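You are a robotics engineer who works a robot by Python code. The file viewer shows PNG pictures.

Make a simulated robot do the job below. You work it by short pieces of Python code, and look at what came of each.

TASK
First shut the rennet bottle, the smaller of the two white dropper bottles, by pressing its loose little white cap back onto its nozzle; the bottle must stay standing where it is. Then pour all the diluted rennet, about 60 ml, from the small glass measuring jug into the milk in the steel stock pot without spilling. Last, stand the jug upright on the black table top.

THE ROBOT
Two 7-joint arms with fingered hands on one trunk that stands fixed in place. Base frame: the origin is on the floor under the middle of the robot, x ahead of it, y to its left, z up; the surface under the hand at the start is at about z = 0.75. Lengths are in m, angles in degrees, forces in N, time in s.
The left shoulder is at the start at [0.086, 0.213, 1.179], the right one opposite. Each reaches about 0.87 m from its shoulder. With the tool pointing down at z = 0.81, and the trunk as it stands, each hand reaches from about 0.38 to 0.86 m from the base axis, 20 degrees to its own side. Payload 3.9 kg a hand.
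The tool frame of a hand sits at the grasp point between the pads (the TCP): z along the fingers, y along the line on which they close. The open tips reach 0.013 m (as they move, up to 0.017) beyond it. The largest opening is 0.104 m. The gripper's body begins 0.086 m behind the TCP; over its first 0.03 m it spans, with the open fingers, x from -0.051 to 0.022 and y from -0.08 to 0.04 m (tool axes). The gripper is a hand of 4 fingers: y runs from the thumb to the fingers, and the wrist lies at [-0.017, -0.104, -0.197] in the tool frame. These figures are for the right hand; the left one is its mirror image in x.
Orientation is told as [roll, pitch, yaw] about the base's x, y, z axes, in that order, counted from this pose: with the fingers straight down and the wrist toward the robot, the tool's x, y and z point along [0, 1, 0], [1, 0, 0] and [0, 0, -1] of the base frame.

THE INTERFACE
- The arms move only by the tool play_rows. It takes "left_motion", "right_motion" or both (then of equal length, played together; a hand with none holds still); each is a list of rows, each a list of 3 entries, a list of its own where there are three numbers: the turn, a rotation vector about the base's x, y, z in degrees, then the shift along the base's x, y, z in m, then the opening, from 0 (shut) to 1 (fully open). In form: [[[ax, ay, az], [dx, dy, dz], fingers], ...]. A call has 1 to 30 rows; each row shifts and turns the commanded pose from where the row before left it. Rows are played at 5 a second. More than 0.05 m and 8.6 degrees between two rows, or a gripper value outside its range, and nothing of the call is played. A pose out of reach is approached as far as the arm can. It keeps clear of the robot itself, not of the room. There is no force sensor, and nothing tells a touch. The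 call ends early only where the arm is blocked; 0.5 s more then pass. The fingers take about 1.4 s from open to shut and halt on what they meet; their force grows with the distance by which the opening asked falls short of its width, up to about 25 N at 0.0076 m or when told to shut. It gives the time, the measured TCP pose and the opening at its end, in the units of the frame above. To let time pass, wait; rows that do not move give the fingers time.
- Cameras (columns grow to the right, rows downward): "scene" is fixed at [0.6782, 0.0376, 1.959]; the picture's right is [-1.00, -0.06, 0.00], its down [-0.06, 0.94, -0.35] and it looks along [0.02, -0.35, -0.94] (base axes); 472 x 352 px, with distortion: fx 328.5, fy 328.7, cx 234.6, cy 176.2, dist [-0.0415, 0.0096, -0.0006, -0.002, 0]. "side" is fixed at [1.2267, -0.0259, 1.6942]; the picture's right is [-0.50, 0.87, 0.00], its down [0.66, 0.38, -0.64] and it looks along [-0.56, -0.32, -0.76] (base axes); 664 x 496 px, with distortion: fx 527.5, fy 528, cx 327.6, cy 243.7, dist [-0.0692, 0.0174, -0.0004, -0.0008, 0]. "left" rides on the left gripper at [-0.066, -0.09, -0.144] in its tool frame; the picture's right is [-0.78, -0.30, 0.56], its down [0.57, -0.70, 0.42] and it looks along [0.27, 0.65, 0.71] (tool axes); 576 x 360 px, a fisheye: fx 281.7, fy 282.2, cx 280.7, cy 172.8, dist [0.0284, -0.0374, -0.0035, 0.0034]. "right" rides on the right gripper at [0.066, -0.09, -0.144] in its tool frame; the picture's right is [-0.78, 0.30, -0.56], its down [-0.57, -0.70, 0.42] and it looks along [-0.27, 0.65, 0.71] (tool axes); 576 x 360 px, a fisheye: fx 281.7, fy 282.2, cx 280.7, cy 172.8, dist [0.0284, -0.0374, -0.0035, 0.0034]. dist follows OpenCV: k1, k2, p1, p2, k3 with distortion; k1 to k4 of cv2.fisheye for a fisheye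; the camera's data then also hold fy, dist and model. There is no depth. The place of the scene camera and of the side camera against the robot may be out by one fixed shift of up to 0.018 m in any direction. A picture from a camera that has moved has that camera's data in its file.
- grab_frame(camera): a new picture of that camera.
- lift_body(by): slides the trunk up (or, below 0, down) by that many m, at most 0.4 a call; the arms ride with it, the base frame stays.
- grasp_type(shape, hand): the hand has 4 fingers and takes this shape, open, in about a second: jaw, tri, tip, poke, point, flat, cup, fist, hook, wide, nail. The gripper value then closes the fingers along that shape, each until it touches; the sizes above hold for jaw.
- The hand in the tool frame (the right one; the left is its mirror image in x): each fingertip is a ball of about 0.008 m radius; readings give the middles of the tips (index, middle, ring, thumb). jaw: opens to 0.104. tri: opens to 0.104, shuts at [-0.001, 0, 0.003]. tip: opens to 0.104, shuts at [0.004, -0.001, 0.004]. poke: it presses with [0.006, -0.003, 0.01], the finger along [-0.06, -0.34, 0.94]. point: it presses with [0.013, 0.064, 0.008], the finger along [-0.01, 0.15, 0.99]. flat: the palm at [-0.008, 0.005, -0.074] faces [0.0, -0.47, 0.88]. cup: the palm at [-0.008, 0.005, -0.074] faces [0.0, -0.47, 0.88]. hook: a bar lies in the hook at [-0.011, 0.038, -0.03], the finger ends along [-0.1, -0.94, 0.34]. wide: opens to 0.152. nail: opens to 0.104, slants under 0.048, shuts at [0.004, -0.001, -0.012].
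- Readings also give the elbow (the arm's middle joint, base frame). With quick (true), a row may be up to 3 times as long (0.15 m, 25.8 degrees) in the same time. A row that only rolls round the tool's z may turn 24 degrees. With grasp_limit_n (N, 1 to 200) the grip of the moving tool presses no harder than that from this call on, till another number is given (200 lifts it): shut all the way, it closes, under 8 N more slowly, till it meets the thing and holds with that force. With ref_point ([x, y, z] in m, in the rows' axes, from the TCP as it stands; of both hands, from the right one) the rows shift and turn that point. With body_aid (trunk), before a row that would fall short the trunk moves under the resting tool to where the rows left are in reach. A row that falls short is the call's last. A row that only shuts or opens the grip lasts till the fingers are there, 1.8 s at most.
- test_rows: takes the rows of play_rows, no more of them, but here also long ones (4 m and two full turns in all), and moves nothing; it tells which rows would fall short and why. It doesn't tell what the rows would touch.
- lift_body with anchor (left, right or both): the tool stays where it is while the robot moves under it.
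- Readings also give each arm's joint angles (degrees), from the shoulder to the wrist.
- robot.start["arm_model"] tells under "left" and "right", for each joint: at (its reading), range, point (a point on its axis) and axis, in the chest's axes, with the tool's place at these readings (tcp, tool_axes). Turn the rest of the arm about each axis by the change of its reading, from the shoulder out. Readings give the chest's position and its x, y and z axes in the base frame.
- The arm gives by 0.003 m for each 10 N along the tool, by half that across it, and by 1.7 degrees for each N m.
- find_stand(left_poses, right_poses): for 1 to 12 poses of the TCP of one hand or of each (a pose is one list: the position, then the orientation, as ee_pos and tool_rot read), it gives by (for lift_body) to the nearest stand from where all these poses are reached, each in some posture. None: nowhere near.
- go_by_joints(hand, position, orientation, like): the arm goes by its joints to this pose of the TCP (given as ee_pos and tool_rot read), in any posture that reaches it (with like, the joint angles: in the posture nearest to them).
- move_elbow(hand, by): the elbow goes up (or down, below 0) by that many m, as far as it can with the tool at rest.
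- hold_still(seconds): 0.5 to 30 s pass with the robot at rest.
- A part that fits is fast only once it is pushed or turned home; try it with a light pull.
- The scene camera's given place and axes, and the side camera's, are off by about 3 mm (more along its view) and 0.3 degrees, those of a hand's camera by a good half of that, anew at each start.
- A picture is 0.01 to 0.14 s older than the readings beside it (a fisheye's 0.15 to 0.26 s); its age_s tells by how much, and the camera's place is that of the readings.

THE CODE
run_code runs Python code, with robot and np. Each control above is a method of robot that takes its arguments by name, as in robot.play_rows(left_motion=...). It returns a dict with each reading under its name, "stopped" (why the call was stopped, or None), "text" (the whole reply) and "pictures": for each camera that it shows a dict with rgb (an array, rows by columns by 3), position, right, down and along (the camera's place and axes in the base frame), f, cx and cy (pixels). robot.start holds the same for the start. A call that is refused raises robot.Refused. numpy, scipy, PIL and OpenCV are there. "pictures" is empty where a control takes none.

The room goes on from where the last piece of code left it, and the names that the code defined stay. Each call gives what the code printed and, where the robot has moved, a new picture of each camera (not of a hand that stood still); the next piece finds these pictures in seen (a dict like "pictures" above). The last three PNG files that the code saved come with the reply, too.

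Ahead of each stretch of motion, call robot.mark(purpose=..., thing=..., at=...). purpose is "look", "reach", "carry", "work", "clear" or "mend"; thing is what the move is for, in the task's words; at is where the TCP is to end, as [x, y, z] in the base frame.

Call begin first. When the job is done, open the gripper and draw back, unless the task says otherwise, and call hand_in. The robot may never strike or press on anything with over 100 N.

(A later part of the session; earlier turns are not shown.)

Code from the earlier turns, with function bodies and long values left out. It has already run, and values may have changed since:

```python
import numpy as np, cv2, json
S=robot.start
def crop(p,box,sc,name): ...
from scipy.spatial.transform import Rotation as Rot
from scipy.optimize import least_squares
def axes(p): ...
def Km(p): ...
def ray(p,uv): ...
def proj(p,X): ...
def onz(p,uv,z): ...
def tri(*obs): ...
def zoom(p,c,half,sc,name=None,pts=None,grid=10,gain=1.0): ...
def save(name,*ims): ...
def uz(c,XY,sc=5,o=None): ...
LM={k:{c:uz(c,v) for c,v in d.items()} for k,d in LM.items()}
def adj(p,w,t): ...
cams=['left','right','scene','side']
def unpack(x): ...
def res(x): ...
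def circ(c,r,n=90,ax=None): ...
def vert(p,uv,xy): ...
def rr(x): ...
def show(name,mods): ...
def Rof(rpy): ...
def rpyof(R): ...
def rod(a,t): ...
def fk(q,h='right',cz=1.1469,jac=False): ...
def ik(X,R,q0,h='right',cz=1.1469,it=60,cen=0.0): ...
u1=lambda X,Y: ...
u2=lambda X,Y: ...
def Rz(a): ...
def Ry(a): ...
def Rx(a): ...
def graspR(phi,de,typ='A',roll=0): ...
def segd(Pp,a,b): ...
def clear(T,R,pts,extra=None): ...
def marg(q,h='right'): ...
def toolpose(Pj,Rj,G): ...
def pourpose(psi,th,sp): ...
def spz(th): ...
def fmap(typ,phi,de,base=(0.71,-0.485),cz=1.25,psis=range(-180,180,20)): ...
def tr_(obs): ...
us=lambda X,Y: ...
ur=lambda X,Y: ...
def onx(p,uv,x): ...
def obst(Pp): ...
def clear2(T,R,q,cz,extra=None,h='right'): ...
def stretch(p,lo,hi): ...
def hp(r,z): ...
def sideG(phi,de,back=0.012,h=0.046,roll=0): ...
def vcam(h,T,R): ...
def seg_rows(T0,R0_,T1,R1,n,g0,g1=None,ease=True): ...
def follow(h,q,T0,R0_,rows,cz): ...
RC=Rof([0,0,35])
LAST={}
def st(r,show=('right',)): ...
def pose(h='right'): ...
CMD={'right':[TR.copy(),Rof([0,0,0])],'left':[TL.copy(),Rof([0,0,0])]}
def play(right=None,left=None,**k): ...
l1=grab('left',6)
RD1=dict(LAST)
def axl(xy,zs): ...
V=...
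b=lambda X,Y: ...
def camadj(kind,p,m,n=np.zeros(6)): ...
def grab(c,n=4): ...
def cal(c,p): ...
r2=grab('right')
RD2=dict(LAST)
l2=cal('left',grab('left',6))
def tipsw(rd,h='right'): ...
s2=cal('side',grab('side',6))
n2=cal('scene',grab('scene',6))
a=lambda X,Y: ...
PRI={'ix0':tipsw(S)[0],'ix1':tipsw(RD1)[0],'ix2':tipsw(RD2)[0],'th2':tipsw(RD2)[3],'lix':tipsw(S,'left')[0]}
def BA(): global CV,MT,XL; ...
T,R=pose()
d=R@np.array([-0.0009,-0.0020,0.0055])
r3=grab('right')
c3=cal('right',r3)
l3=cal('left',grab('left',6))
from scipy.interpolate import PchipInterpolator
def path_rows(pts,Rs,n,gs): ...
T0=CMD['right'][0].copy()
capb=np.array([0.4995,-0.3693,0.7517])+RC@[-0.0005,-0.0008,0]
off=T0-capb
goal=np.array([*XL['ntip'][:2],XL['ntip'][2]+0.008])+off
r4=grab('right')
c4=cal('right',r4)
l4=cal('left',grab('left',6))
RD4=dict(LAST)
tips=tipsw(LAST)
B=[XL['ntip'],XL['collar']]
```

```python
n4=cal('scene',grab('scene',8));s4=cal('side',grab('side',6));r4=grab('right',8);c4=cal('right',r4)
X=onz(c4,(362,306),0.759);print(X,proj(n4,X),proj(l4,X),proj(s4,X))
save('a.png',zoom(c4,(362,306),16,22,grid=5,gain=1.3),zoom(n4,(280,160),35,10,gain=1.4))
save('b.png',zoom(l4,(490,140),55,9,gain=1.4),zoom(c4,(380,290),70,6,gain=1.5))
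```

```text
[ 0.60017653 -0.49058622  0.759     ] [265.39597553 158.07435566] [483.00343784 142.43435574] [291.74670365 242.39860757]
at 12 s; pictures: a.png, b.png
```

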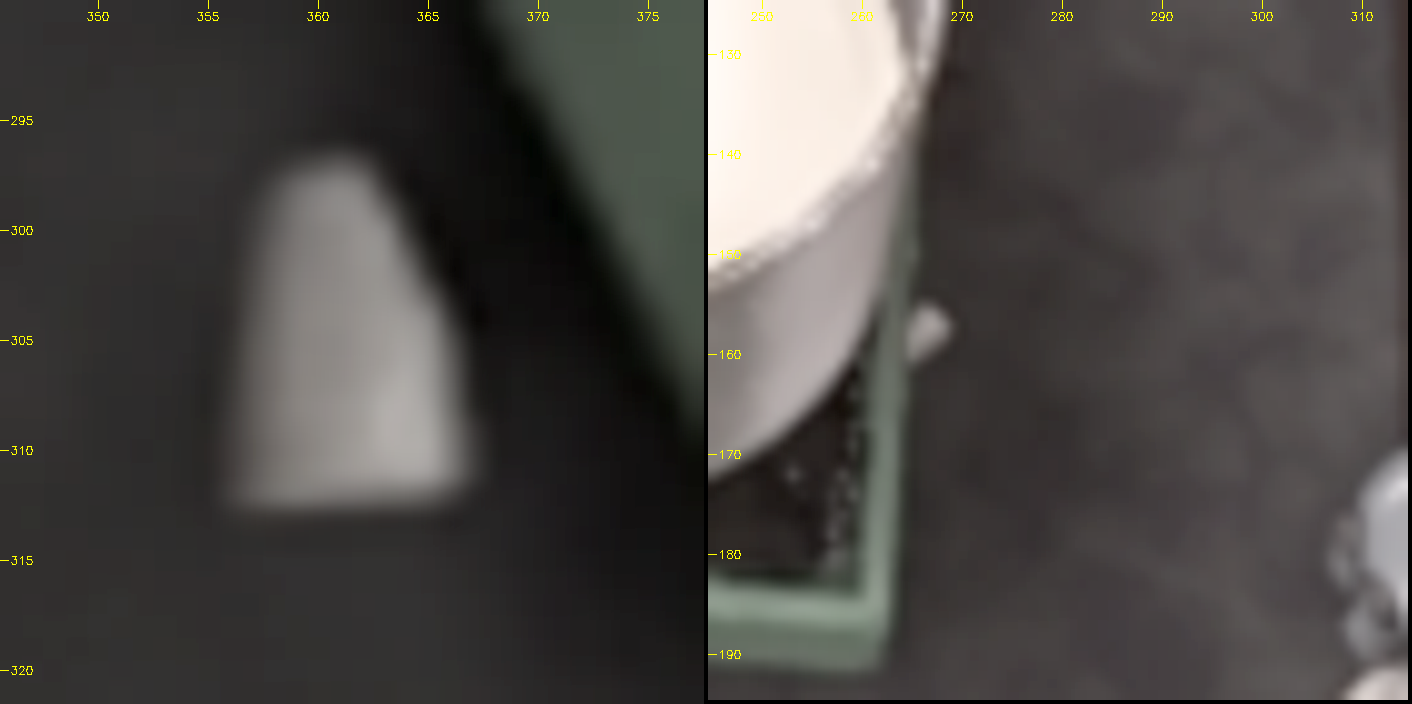

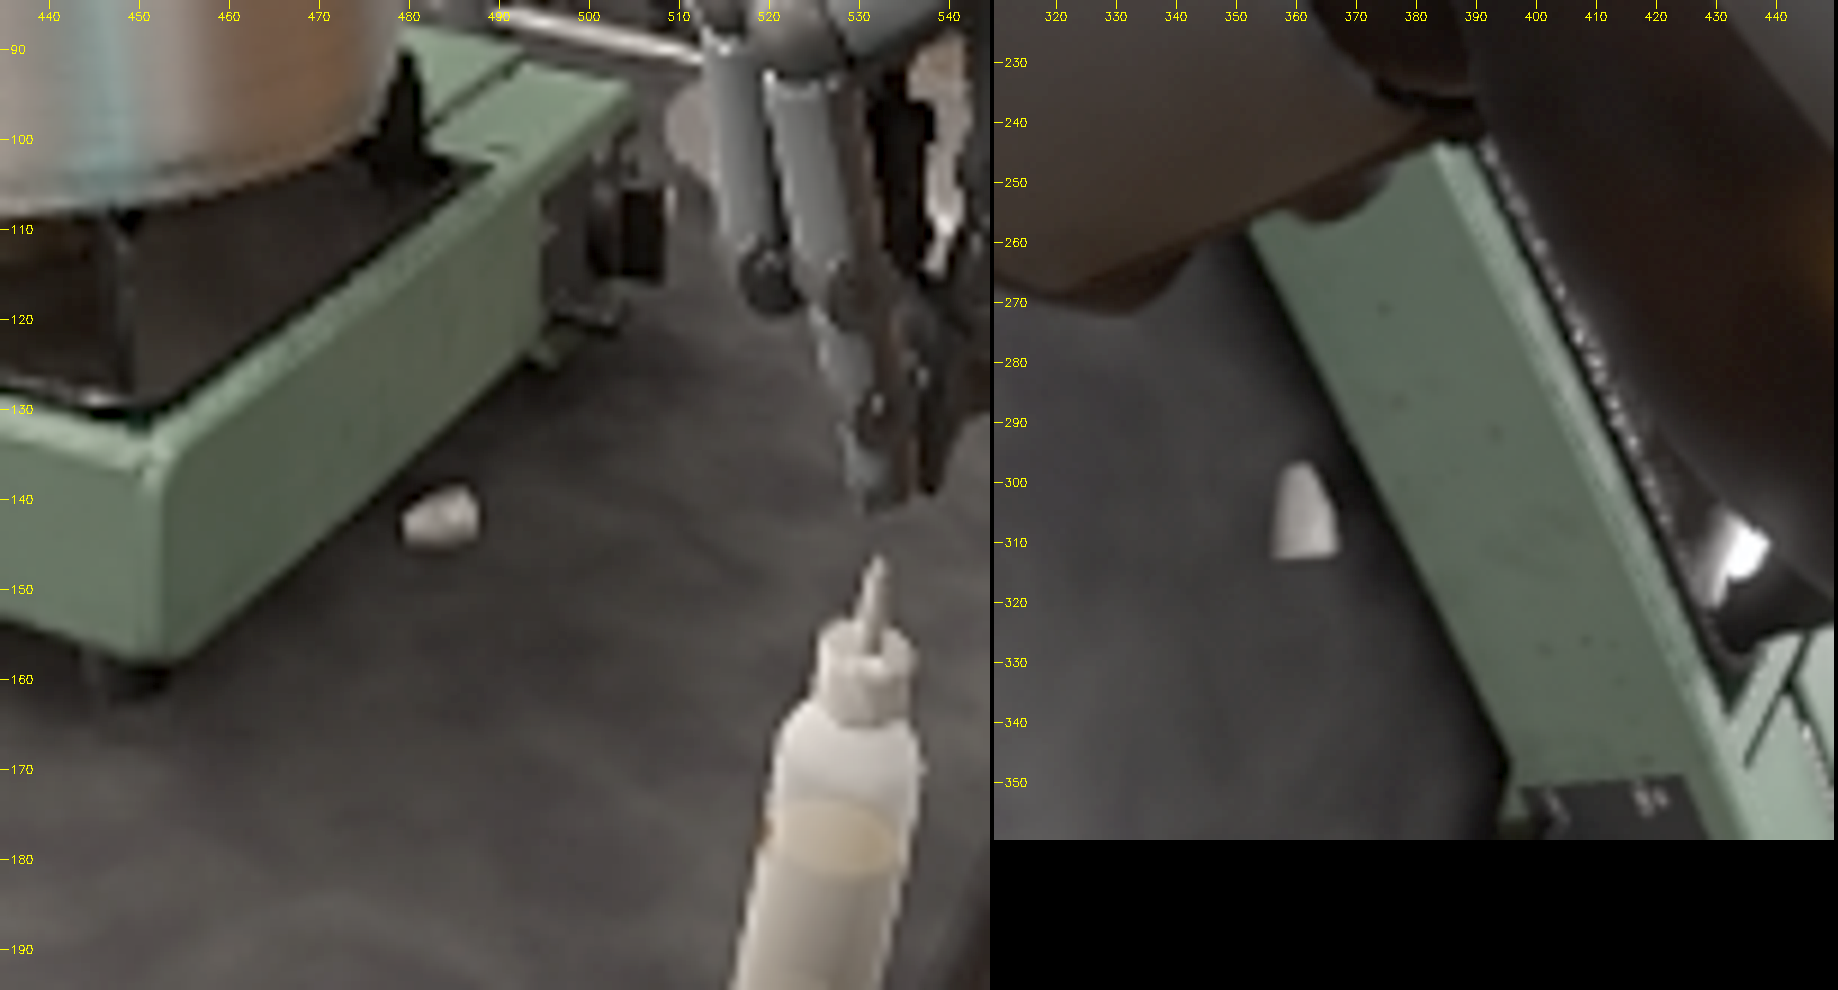

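```python
ua=lambda X,Y:uz('',(X,Y),22,(346,290)); ul=lambda X,Y:uz('',(X,Y),9,(435,85)); ub=lambda X,Y:uz('',(X-994,Y),6,(310,220)); un_=lambda X,Y:uz('',(X-708,Y),10,(245,125))
print('open end',onz(c4,ua(350,502),0.7595),tri((c4,ua(350,502)),(l4,ul(463,510)),(n4,un_(937,317))))
print('closed end',onz(c4,ua(325,172),0.7575),tri((c4,ua(325,172)),(l4,ul(410,527))))
print('base dia',np.linalg.norm(onz(c4,ua(228,508),0.7595)-onz(c4,ua(473,495),0.7595)))
# stove's lower front edge: line seen in two cameras
def plane(p,a,b):
    o,d1=ray(p,a);_,d2=ray(p,b);n=np.cross(d1,d2);return o,n/np.linalg.norm(n)
def line3(pa,A,pb,Bs):
    o,n=plane(pa,*A);out=[]
    for b in Bs:
        o2,d=ray(pb,b);out.append(o2+d*((o-o2)@n)/(d@n))
    return np.array(out).round(4)
print('lower edge',line3(c4,(ub(1250,235),ub(1507,765)),l4,[ul(200,650),ul(380,475),ul(520,340)]))
print('upper edge',line3(c4,(ub(1440,152),ub(1725,720)),l4,[ul(175,470),ul(380,285),ul(520,165)]))
for z in (0.76,0.765,0.77): print(z,onz(c4,ub(1380,500),z),onz(l4,ul(380,475),z))
print('scene edge',onz(n4,un_(905,370),0.84),onz(n4,un_(893,600),0.84))
r3c=cal('right',r3)
save('a.png',zoom(l4,(470,145),35,14,gain=2.2,grid=5))
save('b.png',zoom(cal('left',l1),(440,140),(70,35),9,gain=2.0),)
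```

```text
open end [ 0.59258972 -0.49684235  0.7595    ] (array([ 0.59295451, -0.49727959,  0.76075776]), [0.0013, 0.0013, 0.001])
closed end [ 0.60701521 -0.47922076  0.7575    ] (array([ 0.60271205, -0.47687311,  0.7620074 ]), [0.0003, 0.0003])
base dia 0.024752619620625454
lower edge [[ 0.6048 -0.3495  0.7827]
 [ 0.633  -0.5208  0.7525]
 [ 0.6505 -0.6897  0.7318]]
upper edge [[ 0.6045 -0.3354  0.8362]
 [ 0.6096 -0.4667  0.8357]
 [ 0.6021 -0.5598  0.8432]]
0.76 [ 0.62491431 -0.50285943  0.76      ] [ 0.62653129 -0.50638342  0.76      ]
0.765 [ 0.61937197 -0.4996557   0.765     ] [ 0.622235   -0.49676505  0.765     ]
0.77 [ 0.61382964 -0.49645197  0.77      ] [ 0.61793871 -0.48714669  0.77      ]
scene edge [ 0.60956178 -0.44043099  0.84      ] [ 0.61073758 -0.35063923  0.84      ]
at 12 s; pictures: a.png, b.png
```

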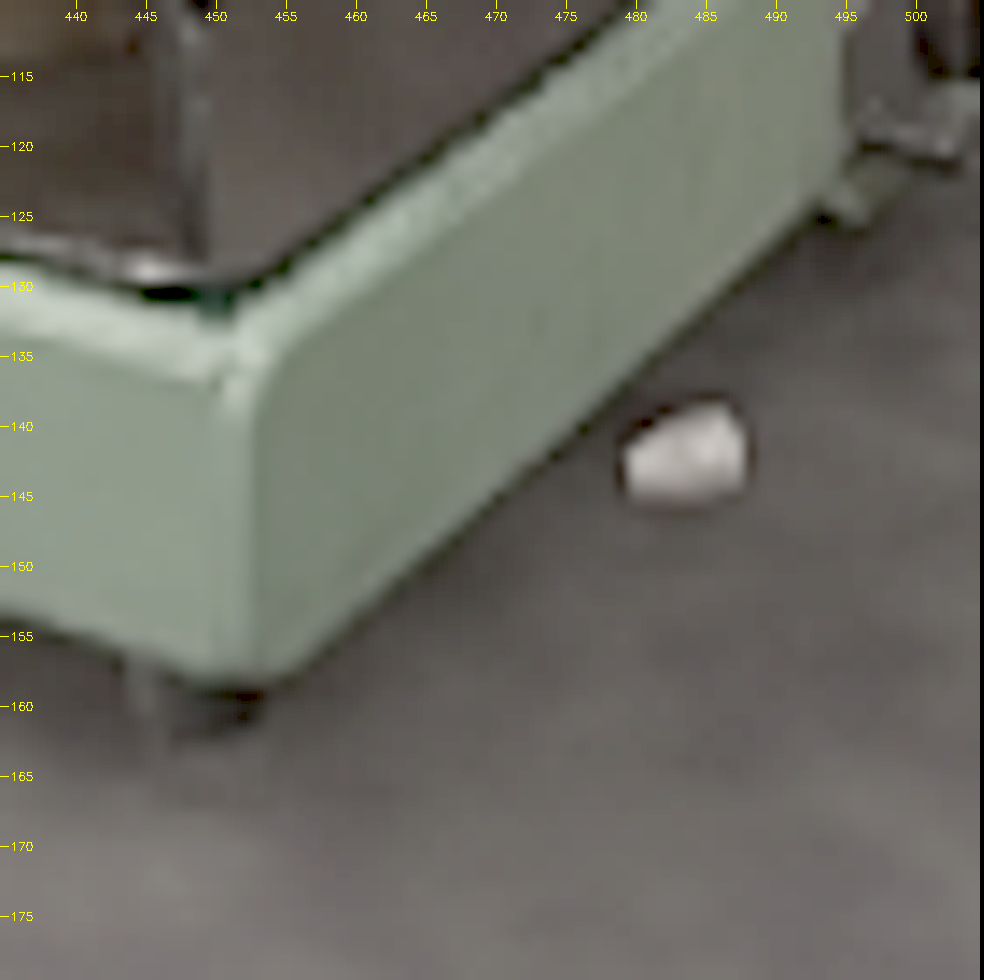

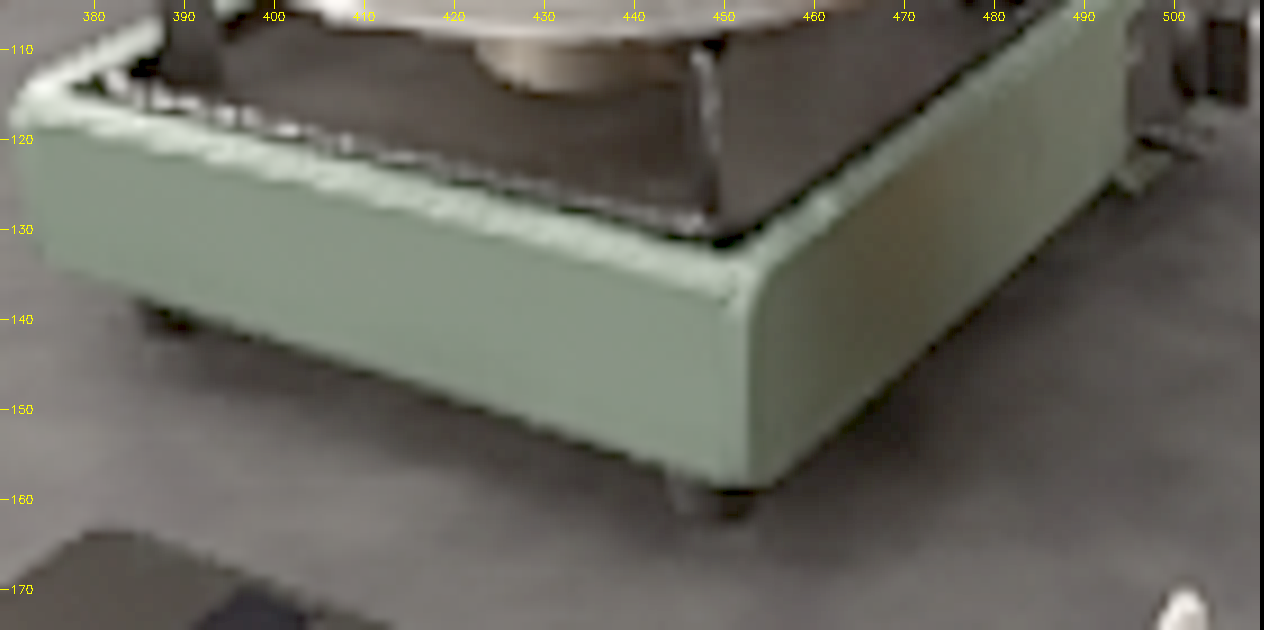

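```python
def on_t(p,uv,rd,x):
    R=Rof(rd['right_tool_rot']);T=np.array(rd['right_ee_pos']);o,d=ray(p,uv);o=R.T@(o-T);d=R.T@d;return (o+d*(x-o[0])/d[0]).round(3)
print('mid PIP',on_t(l4,ul(770,278),RD4,-0.011),'idx PIP',on_t(l4,ul(848,288),RD4,0.011),'idx DIP',on_t(l4,ul(877,405),RD4,0.008),'idx MCP',on_t(l4,ul(800,35),RD4,0.016))
u2_=lambda X,Y:uz('',(X,Y),12,(476,126))
for n,q,x in (('iMCP',(185,140),0.016),('iPIP',(130,415),0.013),('iDIP',(148,535),0.011),('itip',(172,590),0.009),('tMCP',(515,300),0.003),('tIP',(465,440),0.001),('ttip',(400,560),0.0),('tbase',(510,90),0.005)): print(n,on_t(l2,u2_(*q),RD2,x))
print('side ring/mid/idx PIP',[on_t(s2,q,RD2,x) for q,x in (((345.7,229.5),-0.035),((356.5,232),-0.011))])
R=Rof(RD2['right_tool_rot']);T=np.array(RD2['right_ee_pos'])
print([proj(s2,T+R@np.array(q)).round(1) for q in ([-0.011,0.036,-0.03],[-0.035,0.033,-0.036],[-0.037,0.028,-0.082],[-0.011,0.031,-0.078],[0.016,0.029,-0.079])])
p0=CV['right'];print('knob',tri((l4,ul(655,235)),(p0,(256.0,264.0))),tri((l4,ul(610,325)),(p0,(240.0,262.0))))
PROF=np.array([[0,0.0079],[0.005,0.0074],[0.011,0.0067],[0.0165,0.0051],[0.022,0.0034]])
def capmodel(base,ax,n=24):
    ax=np.array(ax,float)/np.linalg.norm(ax);u=np.cross(ax,[0.3,0.2,0.9]);u/=np.linalg.norm(u);v=np.cross(ax,u);t=np.linspace(0,2*np.pi,n,endpoint=False)
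    return np.vstack([base+s*ax+r*(np.outer(np.cos(t),u)+np.outer(np.sin(t),v)) for s,r in PROF])
def hull(p,pts):
    u=proj(p,pts).astype(np.float32);h=cv2.convexHull(u)[:,0];h2=np.roll(h,1,0);return np.vstack([h,(h+h2)/2])
def axv(hd,el): return np.array([np.cos(np.radians(hd))*np.cos(np.radians(el)),np.sin(np.radians(hd))*np.cos(np.radians(el)),np.sin(np.radians(el))])
def fitcap(obs,b0,hd,el,fixz=None,half=14):
    from scipy.optimize import minimize
    D=[]
    for p in obs:
        c=proj(p,b0+0.01*axv(hd,el)).round().astype(int);g=p['rgb'][c[1]-half:c[1]+half,c[0]-half:c[0]+half].astype(float);D.append((p,c,g.mean(2)))
    def cost(x):
        b=np.array([x[0],x[1],fixz if fixz else x[3]])/ [1000,1000,1 if fixz else 1000];tot=0
        for p,c,g in D:
            u=(proj(p,capmodel(b,axv(x[2],el)))-(c-half)+0.5)*8-0.5;m=np.zeros((half*16,half*16),np.uint8);cv2.fillConvexPoly(m,(cv2.convexHull(u.astype(np.float32))*16).astype(np.int32),255,cv2.LINE_AA,4)
            m=cv2.GaussianBlur(cv2.resize(m.astype(np.float32)/255,(half*2,half*2),interpolation=cv2.INTER_AREA),(0,0),0.5);w=cv2.dilate((m>0.3).astype(np.uint8),np.ones((5,5)))>0
            gg=np.clip(g,0,np.percentile(g[m>0.5],25)) if (m>0.5).any() else g
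            tot-=np.corrcoef(m[w],gg[w])[0,1]
        return tot
    x0=np.array([b0[0]*1000,b0[1]*1000,hd,b0[2]*1000]);s=minimize(cost,x0,method='Nelder-Mead',options=dict(initial_simplex=np.vstack([x0,x0+np.diag([1.5,1.5,8,1.5])]),xatol=0.05,fatol=1e-4))
    x=s.x;return np.array([x[0]/1000,x[1]/1000,fixz if fixz else x[3]/1000]),x[2],s.fun
for obs in ([c4],[l4],[c4,l4]):
    b,hd,f=fitcap(obs,np.array([0.593,-0.497,0.7597]),55,-6,fixz=0.7597 if len(obs)==1 else None);print(b.round(4),round(hd,1),round(f,3))
M=capmodel(b,axv(hd,-6))
save('a.png',zoom(c4,(362,306),14,22,pts=[hull(c4,M)],grid=5),zoom(l4,(484,142),10,30,pts=[hull(l4,M)],grid=5),zoom(n4,(266,158),8,30,pts=[hull(n4,M)],grid=5))
```

```text
mid PIP [-0.011  0.024 -0.027] idx PIP [ 0.011  0.015 -0.034] idx DIP [ 0.008  0.005 -0.011] idx MCP [ 0.016  0.029 -0.081]
iMCP [ 0.016  0.033 -0.083]
iPIP [ 0.013  0.039 -0.033]
iDIP [ 0.011  0.033 -0.008]
itip [0.009 0.027 0.004]
tMCP [ 0.003 -0.036 -0.048]
tIP [ 0.001 -0.03  -0.02 ]
ttip [ 0.    -0.02   0.004]
tbase [ 0.005 -0.03  -0.086]
side ring/mid/idx PIP [array([-0.035,  0.055, -0.07 ]), array([-0.011,  0.053, -0.057])]
[array([355.2, 234.3]), array([344.4, 232.2]), array([343.7, 216.5]), array([355.7, 218. ]), array([368. , 216.3])]
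knob (array([ 0.59205761, -0.64029179,  0.80353426]), [0.0105, 0.0105]) (array([ 0.58979091, -0.60525745,  0.78252415]), [0.004, 0.004])
[ 0.5934 -0.4965  0.7597] 51.5 -0.974
[ 0.5941 -0.5006  0.7597] 53.6 -0.931
[ 0.5923 -0.4963  0.7615] 53.9 -1.882
at 12 s; pictures: a.png
```

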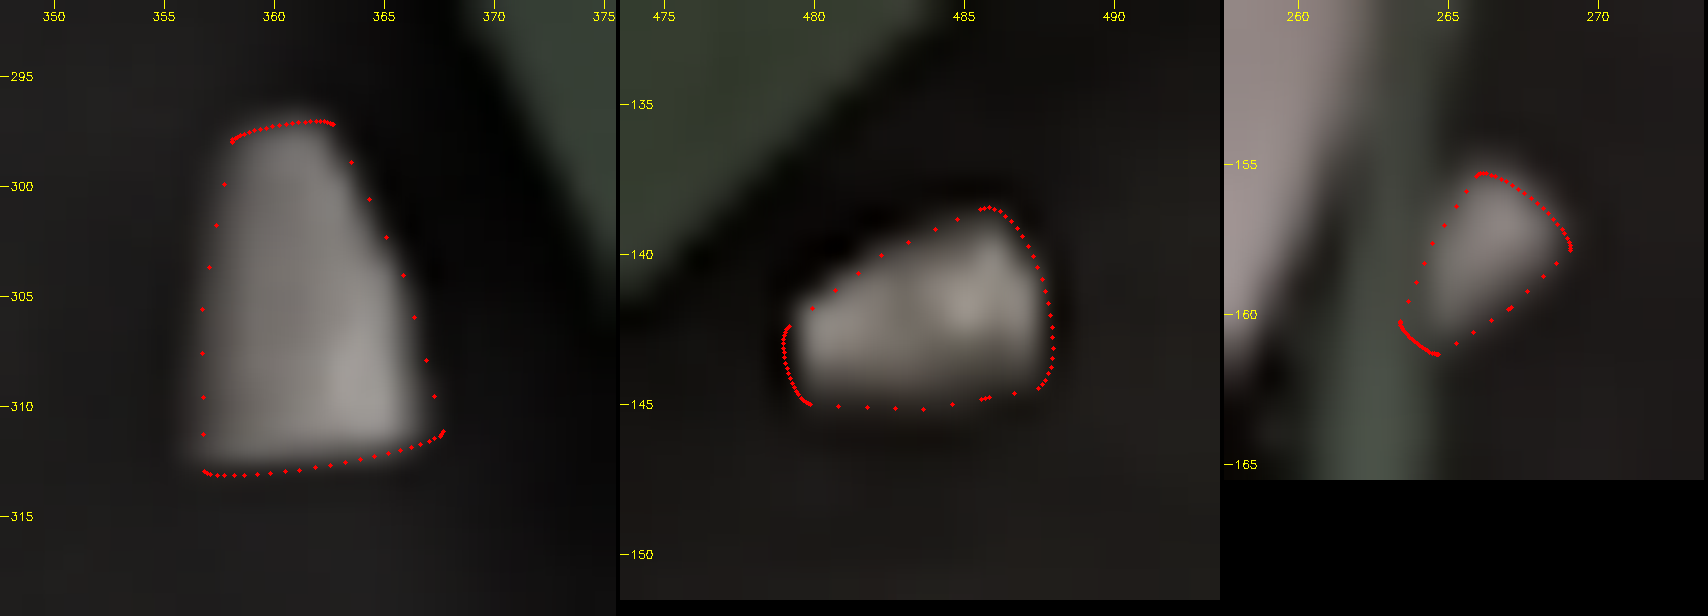

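```python
def chain(*js,n=4):
    js=np.array(js,float);return np.vstack([js[i]+(js[i+1]-js[i])*t for i in range(len(js)-1) for t in np.linspace(0,1,n,endpoint=False)]+[js[-1]])
HP={'index':chain([0.016,0.031,-0.081,.012],[0.013,0.037,-0.033,.010],[0.011,0.031,-0.009,.009],[0.0095,0.0235,0.0038,.008]),
'middle':chain([-0.011,0.031,-0.078,.012],[-0.011,0.033,-0.028,.011],[-0.011,0.005,-0.028,.01],[-0.011,-0.004,-0.046,.008]),
'ring':chain([-0.037,0.028,-0.082,.012],[-0.035,0.03,-0.034,.011],[-0.032,0.003,-0.036,.01],[-0.03,-0.007,-0.054,.008]),
'thumb':chain([0.005,-0.03,-0.086,.018],[0.003,-0.038,-0.048,.015],[0.001,-0.032,-0.02,.011],[0,-0.0235,0.003,.008]),
'palm':np.vstack([chain([x,0.02,-0.088,.02],[x,-0.06,-0.135,.022]) for x in (0.005,-0.013,-0.031)]),
'wrist':chain([-0.017,-0.071,-0.153,.035],[-0.017,-0.104,-0.197,.05]),
'cam':chain([0.067,-0.091,-0.147,.019],[0.072,-0.104,-0.161,.021])}
TZ=0.7518
def boxd(Pp,lo,hi): return np.linalg.norm(np.maximum(np.maximum(np.array(lo)-Pp,Pp-np.array(hi)),0),axis=1)
def obst3(Pp):
    r=np.hypot(Pp[:,0]-0.7415,Pp[:,1]+0.482)
    return {'table':boxd(Pp,[0.405,-1.3,0.70],[1.1,0.9,TZ]),'stove':boxd(Pp,[0.6105,-0.685,0.773],[0.87,-0.337,0.842]),'knob':boxd(Pp,[0.575,-0.675,0.772],[0.62,-0.57,0.835]),
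     'pot':np.hypot(np.maximum(r-0.124,0),np.maximum(np.maximum(Pp[:,2]-1.058,0.86-Pp[:,2]),0)),
     'therm':segd(Pp,[0.728,-0.436,0.965],[0.6938,-0.293,1.175])-0.012,
     'ph':np.minimum(segd(Pp,[0.822,-0.323,1.035],[0.759,-0.302,1.035]),segd(Pp,[0.66,-0.64,1.035],[0.723,-0.661,1.035]))-0.012,
     'trip':np.minimum(segd(Pp,[0.719,-0.818,0.8],[0.719,-0.818,1.7]),segd(Pp,[0.70,-0.808,1.135],[0.528,-0.72,0.755]))-0.018,
     'rennet':np.minimum(segd(Pp,[0.427,-0.3246,0.76],[0.427,-0.3246,0.825])-0.017,segd(Pp,[0.427,-0.3246,0.82],[0.427,-0.3246,0.866])-0.009),
     'scale':boxd(Pp,[0.625,-0.268,0.75],[0.768,-0.195,0.763])}
def armsph(q,cz):
    x,r,pts,J=fk(q,'right',cz,True);a6=J[3:,5];W=pts[5]
    return {'w6':chain([*W,0.048],[*(W+0.062*a6),0.048]),'fore':chain([*(W+0.055*a6),0.048],[*(0.55*W+0.45*pts[3]+0.015*a6),0.048],[*pts[3],0.055])}
def clear3(T,R,q=None,cz=1.15,hp=None,skip=(),n=5):
    parts={k:np.c_[v[:,:3]@R.T+T,v[:,3]] for k,v in (hp or HP).items()}
    if q is not None: parts.update(armsph(q,cz))
    o=[(round(float((d-v[:,3]).min()),3),k,ob) for k,v in parts.items() for ob,d in obst3(v[:,:3]).items() if (k,ob) not in skip and ob not in skip]
    return sorted(o)[:n]
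TH=np.array([0,-0.0235,0.003]);IX=np.array([0.0095,0.0235,0.0038])
def Rline(lam,tau):
    R=Rof([0,0,lam-11.4]); ax=np.array([np.cos(np.radians(lam)),np.sin(np.radians(lam)),0]); return Rot.from_rotvec(-tau*ax,degrees=True).as_matrix()@R
q0=np.array(LAST['right_joint angles'])
for lam in (100,110,120,130):
    for tau in (35,45,52):
        R_=Rline(lam,tau);T_=np.array([0.605,-0.512,TZ+0.010])-R_@TH;q,e,pts=ik(T_,R_,[10,55,10,100,80,-60,-70],cz=1.15,cen=0.2)
        print(lam,tau,q.round().astype(int),round(e,4),pts[5].round(2),clear3(T_,R_,q,skip=[('thumb','table'),('index','table')],n=4))
```

```text
100 35 [  27   49    2   50   97  -81 -128] 0.0001 [ 0.51 -0.61  0.93] [(-0.011, 'ring', 'stove'), (0.003, 'thumb', 'stove'), (0.004, 'middle', 'stove'), (0.01, 'index', 'stove')]
100 45 [  21   46   10   54   99  -79 -136] 0.0001 [ 0.48 -0.62  0.9 ] [(-0.003, 'ring', 'stove'), (0.004, 'thumb', 'stove'), (0.01, 'index', 'stove'), (0.01, 'middle', 'stove')]
100 52 [  19   44   15   54  101  -79 -143] 0.0001 [ 0.46 -0.62  0.89] [(0.004, 'ring', 'stove'), (0.004, 'thumb', 'stove'), (0.01, 'index', 'stove'), (0.014, 'middle', 'stove')]
110 35 [  42   48   -1   26   92  -92 -145] 0.0006 [ 0.53 -0.63  0.93] [(-0.005, 'ring', 'stove'), (0.002, 'thumb', 'stove'), (0.008, 'middle', 'stove'), (0.017, 'index', 'stove')]
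110 45 [  36   47    9   31   94  -92 -151] 0.0004 [ 0.5  -0.64  0.9 ] [(0.003, 'thumb', 'stove'), (0.004, 'ring', 'stove'), (0.014, 'middle', 'stove'), (0.016, 'index', 'stove')]
110 52 [  35   45   16   29   93  -93 -158] 0.0005 [ 0.49 -0.64  0.89] [(0.004, 'thumb', 'stove'), (0.01, 'ring', 'stove'), (0.016, 'index', 'stove'), (0.016, 'thumb', 'knob')]
120 35 [  51   48   -6   14   90  -99 -156] 0.0226 [ 0.53 -0.63  0.94] [(-0.001, 'ring', 'stove'), (0.001, 'thumb', 'stove'), (0.011, 'thumb', 'knob'), (0.012, 'middle', 'stove')]
120 45 [  53   48    3    6   87  -98 -167] 0.0191 [ 0.51 -0.64  0.91] [(0.003, 'thumb', 'stove'), (0.007, 'ring', 'stove'), (0.009, 'thumb', 'knob'), (0.017, 'middle', 'stove')]
120 52 [  39   47   14   24   90 -101 -163] 0.0253 [ 0.49 -0.64  0.9 ] [(0.003, 'thumb', 'stove'), (0.008, 'thumb', 'knob'), (0.012, 'ring', 'stove'), (0.019, 'palm', 'knob')]
130 35 [  52   48  -10   15   90 -105 -161] 0.0412 [ 0.54 -0.62  0.95] [(-0.0, 'thumb', 'stove'), (0.002, 'ring', 'stove'), (0.002, 'thumb', 'knob'), (0.011, 'palm', 'knob')]
130 45 [  45   48    1   20   90 -104 -165] 0.0384 [ 0.51 -0.63  0.93] [(0.0, 'thumb', 'knob'), (0.001, 'thumb', 'stove'), (0.009, 'ring', 'stove'), (0.01, 'palm', 'knob')]
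130 52 [  41   48    9   23   90 -107 -164] 0.0503 [ 0.49 -0.64  0.91] [(-0.001, 'thumb', 'knob'), (0.002, 'thumb', 'stove'), (0.005, 'wrist', 'knob'), (0.009, 'palm', 'knob')]
at 12 s; pictures: none, as the robot has not moved
```

```python
for lam in (-85,-70,-55):
    for tau in (-20,-28,-35):
        R_=Rline(lam,tau);T_=np.array([0.604,-0.512,TZ+0.010])-R_@IX;q,e,pts=ik(T_,R_,[30,45,-20,100,0,-70,100],cz=1.15,cen=0.2)
        print(lam,tau,q.round().astype(int),round(e,4),pts[5].round(2),clear3(T_,R_,q,skip=[('thumb','table'),('index','table')],n=4))
print()
for cz in (1.15,1.09):
  q=np.array([10,55,10,100,80,-60,-70.])
  for lam,tau,X in ((108,50,[0.597,-0.49,0.762]),(100,50,[0.53,-0.46,0.762]),(100,0,[0.53,-0.46,0.762]),(100,-20,[0.53,-0.46,0.762]),(80,-20,[0.53,-0.46,0.762]),(110,70,[0.427,-0.3246,0.885]),(130,70,[0.427,-0.3246,0.885]),(110,90,[0.427,-0.3246,0.885]),(130,90,[0.427,-0.3246,0.885])):
    R_=Rline(lam,tau);T_=np.array(X)-R_@((IX+TH)/2);q,e,pts=ik(T_,R_,q,cz=cz,cen=0.2)
    print(cz,lam,tau,q.round().astype(int),round(e,4),pts[5].round(2),clear3(T_,R_,q,cz,skip=[('thumb','table'),('index','table')],n=3))
```

```text
-85 -20 [ 15  35 -12  82   0 -85 114] 0.0 [ 0.52 -0.39  0.95] [(0.0, 'cam', 'pot'), (0.001, 'index', 'stove'), (0.005, 'thumb', 'stove'), (0.019, 'ring', 'table')]
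-85 -28 [ 10  33  -9  86  -4 -78 118] 0.0 [ 0.5  -0.39  0.94] [(0.002, 'index', 'stove'), (0.006, 'thumb', 'stove'), (0.011, 'ring', 'table'), (0.017, 'middle', 'table')]
-85 -35 [  6  31  -7  88  -8 -71 121] 0.0 [ 0.48 -0.39  0.93] [(0.003, 'index', 'stove'), (0.004, 'ring', 'table'), (0.006, 'thumb', 'stove'), (0.012, 'middle', 'table')]
-70 -20 [ 10  42 -13  88   8 -75 104] 0.0 [ 0.49 -0.41  0.95] [(-0.001, 'index', 'stove'), (0.017, 'thumb', 'stove'), (0.019, 'ring', 'table'), (0.021, 'middle', 'table')]
-70 -28 [  5  41  -9  91   6 -67 107] 0.0 [ 0.47 -0.42  0.94] [(0.0, 'index', 'stove'), (0.011, 'ring', 'table'), (0.017, 'middle', 'table'), (0.018, 'thumb', 'stove')]
-70 -35 [  1  39  -7  92   4 -60 110] 0.0 [ 0.45 -0.43  0.93] [(0.002, 'index', 'stove'), (0.004, 'ring', 'table'), (0.012, 'middle', 'table'), (0.018, 'thumb', 'stove')]
-55 -20 [  5  49 -13  91  17 -64  92] 0.0 [ 0.47 -0.44  0.95] [(-0.003, 'index', 'stove'), (0.017, 'middle', 'knob'), (0.018, 'middle', 'stove'), (0.018, 'palm', 'stove')]
-55 -28 [  1  48  -9  93  18 -56  94] 0.0 [ 0.45 -0.46  0.94] [(-0.002, 'index', 'stove'), (0.011, 'ring', 'table'), (0.016, 'middle', 'knob'), (0.017, 'middle', 'table')]
-55 -35 [ -2  47  -7  93  19 -48  96] 0.0 [ 0.43 -0.47  0.93] [(-0.001, 'index', 'stove'), (0.004, 'ring', 'table'), (0.012, 'middle', 'table'), (0.013, 'index', 'knob')]

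1.15 108 50 [  30   45   14   38   96  -90 -151] 0.0002 [ 0.48 -0.64  0.89] [(0.004, 'thumb', 'stove'), (0.008, 'ring', 'stove'), (0.016, 'index', 'stove')]
1.15 100 50 [   0   39   22   81   99  -78 -133] 0.0001 [ 0.4  -0.59  0.89] [(0.033, 'middle', 'table'), (0.034, 'cam', 'table'), (0.037, 'w6', 'table')]
1.15 100 0 [ 30  53 -13  57  91 -95 -97] 0.0001 [ 0.55 -0.56  0.96] [(0.026, 'palm', 'stove'), (0.026, 'ring', 'stove'), (0.031, 'middle', 'table')]
1.15 100 -20 [  54   45  -38   25   92 -104  -98] 0.0159 [ 0.6  -0.54  0.96] [(-0.031, 'wrist', 'pot'), (-0.021, 'w6', 'pot'), (-0.01, 'palm', 'pot')]
1.15 80 -20 [ 51  49 -33  26  97 -96 -83] 0.0003 [ 0.58 -0.58  0.95] [(-0.009, 'palm', 'stove'), (-0.007, 'ring', 'stove'), (0.005, 'palm', 'pot')]
1.15 110 70 [ -31   39   28  122  123  -67 -141] 0.0002 [ 0.29 -0.49  0.95] [(0.014, 'index', 'rennet'), (0.014, 'thumb', 'rennet'), (0.032, 'middle', 'rennet')]
1.15 130 70 [ -15   38   28  108  124  -94 -142] 0.0001 [ 0.35 -0.53  0.95] [(0.014, 'index', 'rennet'), (0.014, 'thumb', 'rennet'), (0.032, 'middle', 'rennet')]
1.15 110 90 [ -20   11   38  115  118  -89 -155] 0.0001 [ 0.28 -0.49  0.89] [(0.014, 'index', 'rennet'), (0.014, 'thumb', 'rennet'), (0.028, 'middle', 'rennet')]
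1.15 130 90 [  -9   22   36   99  125 -106 -154] 0.0001 [ 0.34 -0.53  0.89] [(0.014, 'index', 'rennet'), (0.014, 'thumb', 'rennet'), (0.028, 'middle', 'rennet')]
1.09 108 50 [  23   50   13   55  104  -89 -140] 0.0001 [ 0.48 -0.64  0.89] [(0.004, 'thumb', 'stove'), (0.008, 'ring', 'stove'), (0.016, 'index', 'stove')]
1.09 100 50 [  -3   45   22   89  104  -76 -125] 0.0 [ 0.4  -0.59  0.89] [(0.033, 'middle', 'table'), (0.034, 'cam', 'table'), (0.039, 'w6', 'table')]
1.09 100 0 [ 30  61 -15  66  99 -96 -91] 0.0001 [ 0.55 -0.56  0.96] [(0.026, 'palm', 'stove'), (0.026, 'ring', 'stove'), (0.031, 'middle', 'table')]
1.09 100 -20 [  60   51  -49   27  104 -106  -95] 0.0003 [ 0.62 -0.55  0.95] [(-0.031, 'wrist', 'pot'), (-0.028, 'w6', 'pot'), (-0.01, 'palm', 'pot')]
1.09 80 -20 [ 49  62 -43  46 113 -94 -73] 0.0001 [ 0.58 -0.58  0.95] [(-0.009, 'palm', 'stove'), (-0.007, 'ring', 'stove'), (0.005, 'palm', 'pot')]
1.09 110 70 [ 128  146 -145  123  156  -54 -160] 0.0186 [ 0.3  -0.48  0.96] [(0.014, 'index', 'rennet'), (0.014, 'thumb', 'rennet'), (0.032, 'middle', 'rennet')]
1.09 130 70 [ 147  146 -146  108  153  -77 -160] 0.0792 [ 0.35 -0.55  1.02] [(0.014, 'index', 'rennet'), (0.014, 'thumb', 'rennet'), (0.032, 'middle', 'rennet')]
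1.09 110 90 [ 137  146 -146  117  160  -62 -171] 0.0797 [ 0.33 -0.5   0.99] [(0.014, 'index', 'rennet'), (0.014, 'thumb', 'rennet'), (0.028, 'middle', 'rennet')]
1.09 130 90 [ 153  146 -146  103  159  -84 -171] 0.1313 [ 0.36 -0.56  1.03] [(0.014, 'index', 'rennet'), (0.014, 'thumb', 'rennet'), (0.028, 'middle', 'rennet')]
at 12 s; pictures: none, as the robot has not moved
```

```python
RM=Rline(-80,-29)
def chk(rows,hp=None,skip=(),every=1,extra=None,n=3):
    cz=LAST['chest position'][2];o=follow('right',LAST['right_joint angles'],*CMD['right'],rows,cz)
    for i,(T,R,q,e,pts) in enumerate(o):
        if i%every==0 or i==len(o)-1: print(i,T.round(3),q.round().astype(int),round(e,3),clear3(T,R,q,cz,hp,skip,n))
    print(robot.test_rows(right_motion=rows)['text'][:400])
T0=CMD['right'][0].copy();Th=np.array([0.586,-0.515,0.787])-RM@IX;print(Th,rpyof(RM))
def slerp(Ra,Rb,t): return Rot.from_rotvec(t*Rot.from_matrix(Rb@Ra.T).as_rotvec()).as_matrix()@Ra
rows=path_rows([T0,[0.455,-0.37,0.915],[0.51,-0.46,0.90],[0.56,-0.49,0.84],Th],[RC,slerp(RC,RM,0.15),slerp(RC,RM,0.6),slerp(RC,RM,0.95),RM],22,[0,0.1,0.3,0.4,0.4])
print(np.max([np.linalg.norm(r[0]) for r in rows]))
chk(rows,every=2)
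Tf=np.array([0.604,-0.514,TZ+0.010])-RM@IX;q,e,pts=ik(Tf,RM,[10,33,-9,86,-4,-78,118],cz=1.15,cen=0.1);print(clear3(Tf,RM,q,n=10))
```

```text
[ 0.57583904 -0.49149319  0.78806064] [ 28.51847076   5.4988734  -90.00151628]
8.069437968265381
0 [ 0.435 -0.334  0.896] [-18  54  16 135  68 -73  -8] 0.0 [(0.02, 'index', 'rennet'), (0.02, 'thumb', 'rennet'), (0.044, 'middle', 'rennet')]
2 [ 0.446 -0.353  0.909] [-19  55  19 134  67 -71  -1] 0.0 [(0.038, 'index', 'rennet'), (0.038, 'thumb', 'rennet'), (0.066, 'middle', 'rennet')]
4 [ 0.458 -0.376  0.915] [-19  55  20 132  63 -69   8] 0.0 [(0.055, 'thumb', 'rennet'), (0.063, 'index', 'rennet'), (0.087, 'middle', 'rennet')]
6 [ 0.472 -0.401  0.914] [-19  53  20 130  55 -67  19] 0.0 [(0.073, 'thumb', 'rennet'), (0.089, 'index', 'rennet'), (0.108, 'middle', 'rennet')]
8 [ 0.485 -0.426  0.91 ] [-18  50  18 128  46 -66  33] 0.0 [(0.092, 'thumb', 'rennet'), (0.095, 'index', 'pot'), (0.099, 'middle', 'pot')]
10 [ 0.499 -0.448  0.905] [-15  46  16 125  35 -68  47] 0.0 [(0.079, 'index', 'pot'), (0.09, 'middle', 'pot'), (0.099, 'index', 'stove')]
12 [ 0.515 -0.464  0.898] [-11  43  12 122  24 -71  62] 0.0 [(0.068, 'index', 'pot'), (0.084, 'index', 'stove'), (0.085, 'middle', 'pot')]
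14 [ 0.53  -0.477  0.885] [ -6  39   8 117  13 -76  77] 0.0 [(0.059, 'index', 'pot'), (0.066, 'index', 'stove'), (0.082, 'middle', 'pot')]
16 [ 0.545 -0.486  0.865] [ -1  35   6 111   5 -80  88] 0.0 [(0.047, 'index', 'stove'), (0.05, 'index', 'pot'), (0.063, 'index', 'knob')]
18 [ 0.559 -0.49   0.842] [  3  30   4 105  -2 -81  96] 0.0 [(0.031, 'index', 'stove'), (0.044, 'index', 'knob'), (0.044, 'index', 'pot')]
20 [ 0.571 -0.491  0.805] [  5  25   4  97  -7 -78 100] 0.0 [(0.02, 'index', 'stove'), (0.029, 'index', 'knob'), (0.03, 'thumb', 'stove')]
21 [ 0.576 -0.491  0.788] [  6  24   4  93 -10 -76 102] 0.0 [(0.017, 'index', 'stove'), (0.025, 'thumb', 'stove'), (0.027, 'index', 'table')]
every row is in reach
right fingertips at the last pose, as now bent (base frame): [[0.583, -0.494, 0.788], [0.539, -0.492, 0.832], [0.519, -0.49, 0.83], [0.575, -0.484, 0.787]]
[(0.002, 'index', 'stove'), (0.002, 'index', 'table'), (0.003, 'thumb', 'table'), (0.01, 'ring', 'table'), (0.01, 'thumb', 'stove'), (0.016, 'middle', 'table'), (0.029, 'cam', 'pot'), (0.029, 'index', 'knob'), (0.029, 'middle', 'stove'), (0.034, 'middle', 'knob')]
at 12 s; pictures: scene, side
```

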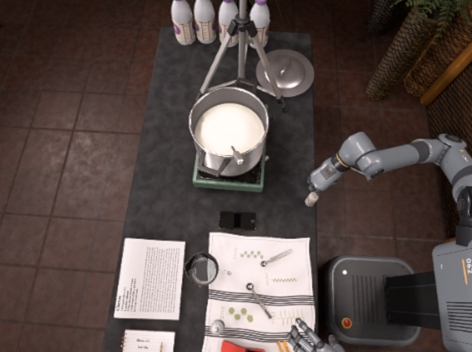

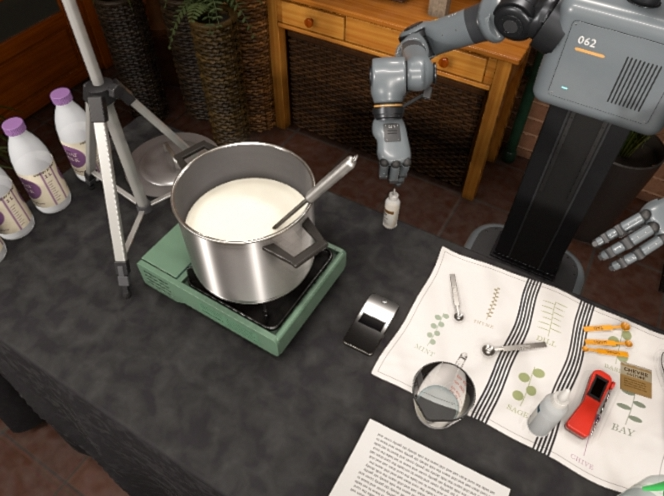

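```python
def draw_arm(p,rd,c,half,sc,hp=None):
    T=np.array(rd['right_ee_pos']);R=Rof(rd['right_tool_rot']);parts={k:np.c_[v[:,:3]@R.T+T,v[:,3]] for k,v in (hp or HP).items()};parts.update(armsph(rd['right_joint angles'],rd['chest position'][2]))
    im=zoom(p,c,half,sc,gain=1.3,grid=20)
    if np.isscalar(half): half=(half,half)
    for k,v in parts.items():
        for s in v[::2]:
            u=proj(p,s[:3]);rr=p['f']*s[3]/np.linalg.norm(s[:3]-p['position']);cv2.circle(im,(int((u[0]-int(c[0]-half[0])+.5)*sc),int((u[1]-int(c[1]-half[1])+.5)*sc)),int(rr*sc),(0,255,0),1)
    return im
save('a.png',draw_arm(s4,RD4,(440,100),(110,100),4),draw_arm(n4,RD4,(380,165),(90,55),5))
others=('table','stove','knob','pot','therm','ph','trip','scale')
for q_ in ([6,24,4,93,-10,-76,102],[10,33,-9,86,-4,-78,118],[12,50,-20,86,20,-78,118],[6,15,10,86,-20,-78,100]):
    q,e,pts=ik(Tf,RM,q_,cz=1.15);print(q.round(),pts[3].round(2),clear3(Tf,RM,q,skip=others,n=3))
```

```text
[  9.  23.   2.  86. -11. -72. 104.] [ 0.15 -0.34  0.89] [(0.061, 'fore', 'rennet'), (0.061, 'wrist', 'rennet'), (0.063, 'w6', 'rennet')]
[  8.  35.  -8.  88.  -2. -73. 114.] [ 0.14 -0.38  0.92] [(0.061, 'wrist', 'rennet'), (0.063, 'w6', 'rennet'), (0.076, 'fore', 'rennet')]
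[  9.  49. -21.  90.   9. -72. 127.] [ 0.14 -0.43  0.96] [(0.061, 'wrist', 'rennet'), (0.063, 'w6', 'rennet'), (0.09, 'fore', 'rennet')]
[ 11.  16.   9.  85. -16. -71.  97.] [ 0.16 -0.3   0.88] [(0.052, 'fore', 'rennet'), (0.061, 'wrist', 'rennet'), (0.063, 'w6', 'rennet')]
at 12 s; pictures: a.png
```

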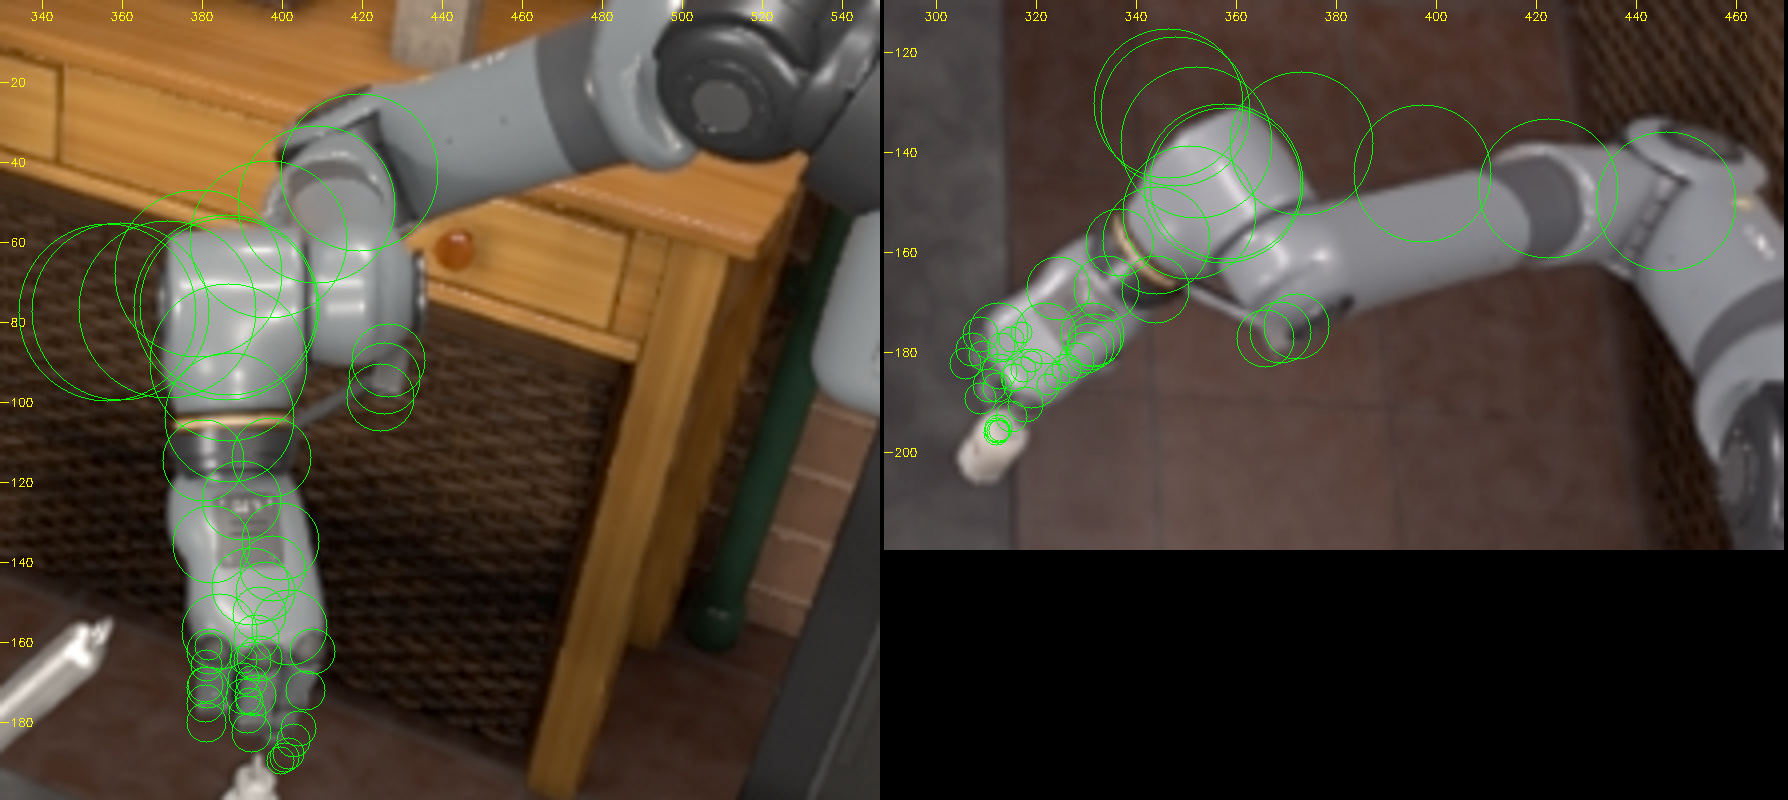

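```python
def armsph(q,cz):
    x,r,pts,J=fk(q,'right',cz,True);a6=-J[3:,5];W=pts[5];E=pts[3]
    return {'w6':chain([*(W-0.005*a6),0.045],[*(W+0.06*a6),0.043]),'fore':chain([*(W+0.06*a6),0.04],[*(0.72*W+0.28*E+0.035*a6),0.04],[*(0.4*W+0.6*E+0.0*a6),0.047],[*E,0.055])}
HP['wrist']=chain([-0.017,-0.071,-0.153,.035],[-0.017,-0.104,-0.197,.045])
save('a.png',draw_arm(s4,RD4,(440,100),(110,100),4),draw_arm(n4,RD4,(380,165),(90,55),5))
save('b.png',draw_arm(s2,RD2,(420,120),(110,120),4),draw_arm(n2,RD2,(370,165),(100,55),5))
for lam,tau in ((-80,-29),(-75,-24),(-70,-24)):
  Rm=Rline(lam,tau);Tf=np.array([0.604,-0.514,TZ+0.010])-Rm@IX;print(lam,tau)
  for q_ in ([6,15,10,86,-20,-78,100],[6,24,4,93,-10,-76,102],[10,33,-9,86,-4,-78,118],[12,50,-20,86,20,-78,118],[12,70,-35,86,40,-78,130]):
    q,e,pts=ik(Tf,Rm,q_,cz=1.15);print('  ',q.round(),pts[3].round(2),clear3(Tf,Rm,q,skip=others,n=2))
  print('  ',clear3(Tf,Rm,q,n=7))
```

```text
-80 -29
   [ 11.  16.   9.  85. -16. -71.  97.] [ 0.16 -0.3   0.88] [(-0.004, 'fore', 'rennet'), (0.032, 'w6', 'rennet')]
   [  9.  23.   2.  86. -11. -72. 104.] [ 0.15 -0.34  0.89] [(0.001, 'fore', 'rennet'), (0.026, 'w6', 'rennet')]
   [  8.  35.  -8.  88.  -2. -73. 114.] [ 0.14 -0.38  0.92] [(0.006, 'fore', 'rennet'), (0.018, 'w6', 'rennet')]
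   [  9.  49. -21.  90.   9. -72. 127.] [ 0.14 -0.43  0.96] [(0.01, 'fore', 'rennet'), (0.011, 'w6', 'rennet')]
   [ 16.  65. -39.  93.  20. -68. 141.] [ 0.15 -0.47  1.02] [(0.009, 'w6', 'rennet'), (0.012, 'fore', 'rennet')]
   [(0.002, 'index', 'stove'), (0.002, 'index', 'table'), (0.003, 'thumb', 'table'), (0.009, 'w6', 'rennet'), (0.01, 'ring', 'table'), (0.01, 'thumb', 'stove'), (0.012, 'fore', 'rennet')]
-75 -24
   [ 12.  18.   8.  85. -13. -74.  91.] [ 0.16 -0.31  0.89] [(0.006, 'fore', 'rennet'), (0.043, 'w6', 'rennet')]
   [ 10.  26.   1.  86.  -7. -75.  97.] [ 0.15 -0.35  0.9 ] [(0.011, 'fore', 'rennet'), (0.037, 'w6', 'rennet')]
   [  9.  37.  -9.  88.   2. -75. 107.] [ 0.14 -0.39  0.92] [(0.017, 'fore', 'rennet'), (0.029, 'w6', 'rennet')]
   [ 10.  51. -22.  90.  13. -73. 119.] [ 0.14 -0.44  0.97] [(0.022, 'fore', 'rennet'), (0.022, 'w6', 'rennet')]
   [ 17.  66. -40.  93.  23. -68. 133.] [ 0.16 -0.47  1.03] [(0.02, 'w6', 'rennet'), (0.023, 'fore', 'rennet')]
   [(0.0, 'index', 'stove'), (0.002, 'index', 'table'), (0.003, 'thumb', 'table'), (0.013, 'thumb', 'stove'), (0.015, 'ring', 'table'), (0.019, 'middle', 'table'), (0.02, 'w6', 'rennet')]
-70 -24
   [ 10.  19.   8.  87.  -9. -71.  86.] [ 0.15 -0.32  0.89] [(0.013, 'fore', 'rennet'), (0.041, 'w6', 'rennet')]
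   [  8.  27.   1.  88.  -3. -72.  93.] [ 0.14 -0.35  0.9 ] [(0.018, 'fore', 'rennet'), (0.035, 'w6', 'rennet')]
   [  7.  39.  -8.  89.   5. -71. 103.] [ 0.14 -0.4   0.93] [(0.023, 'fore', 'rennet'), (0.028, 'w6', 'rennet')]
   [  8.  53. -21.  91.  15. -69. 115.] [ 0.14 -0.44  0.97] [(0.024, 'w6', 'rennet'), (0.027, 'fore', 'rennet')]
   [ 15.  67. -39.  93.  24. -63. 129.] [ 0.15 -0.48  1.04] [(0.024, 'w6', 'rennet'), (0.027, 'fore', 'rennet')]
   [(-0.0, 'index', 'stove'), (0.002, 'index', 'table'), (0.003, 'thumb', 'table'), (0.015, 'ring', 'table'), (0.017, 'thumb', 'stove'), (0.019, 'middle', 'table'), (0.024, 'w6', 'rennet')]
at 12 s; pictures: a.png, b.png
```

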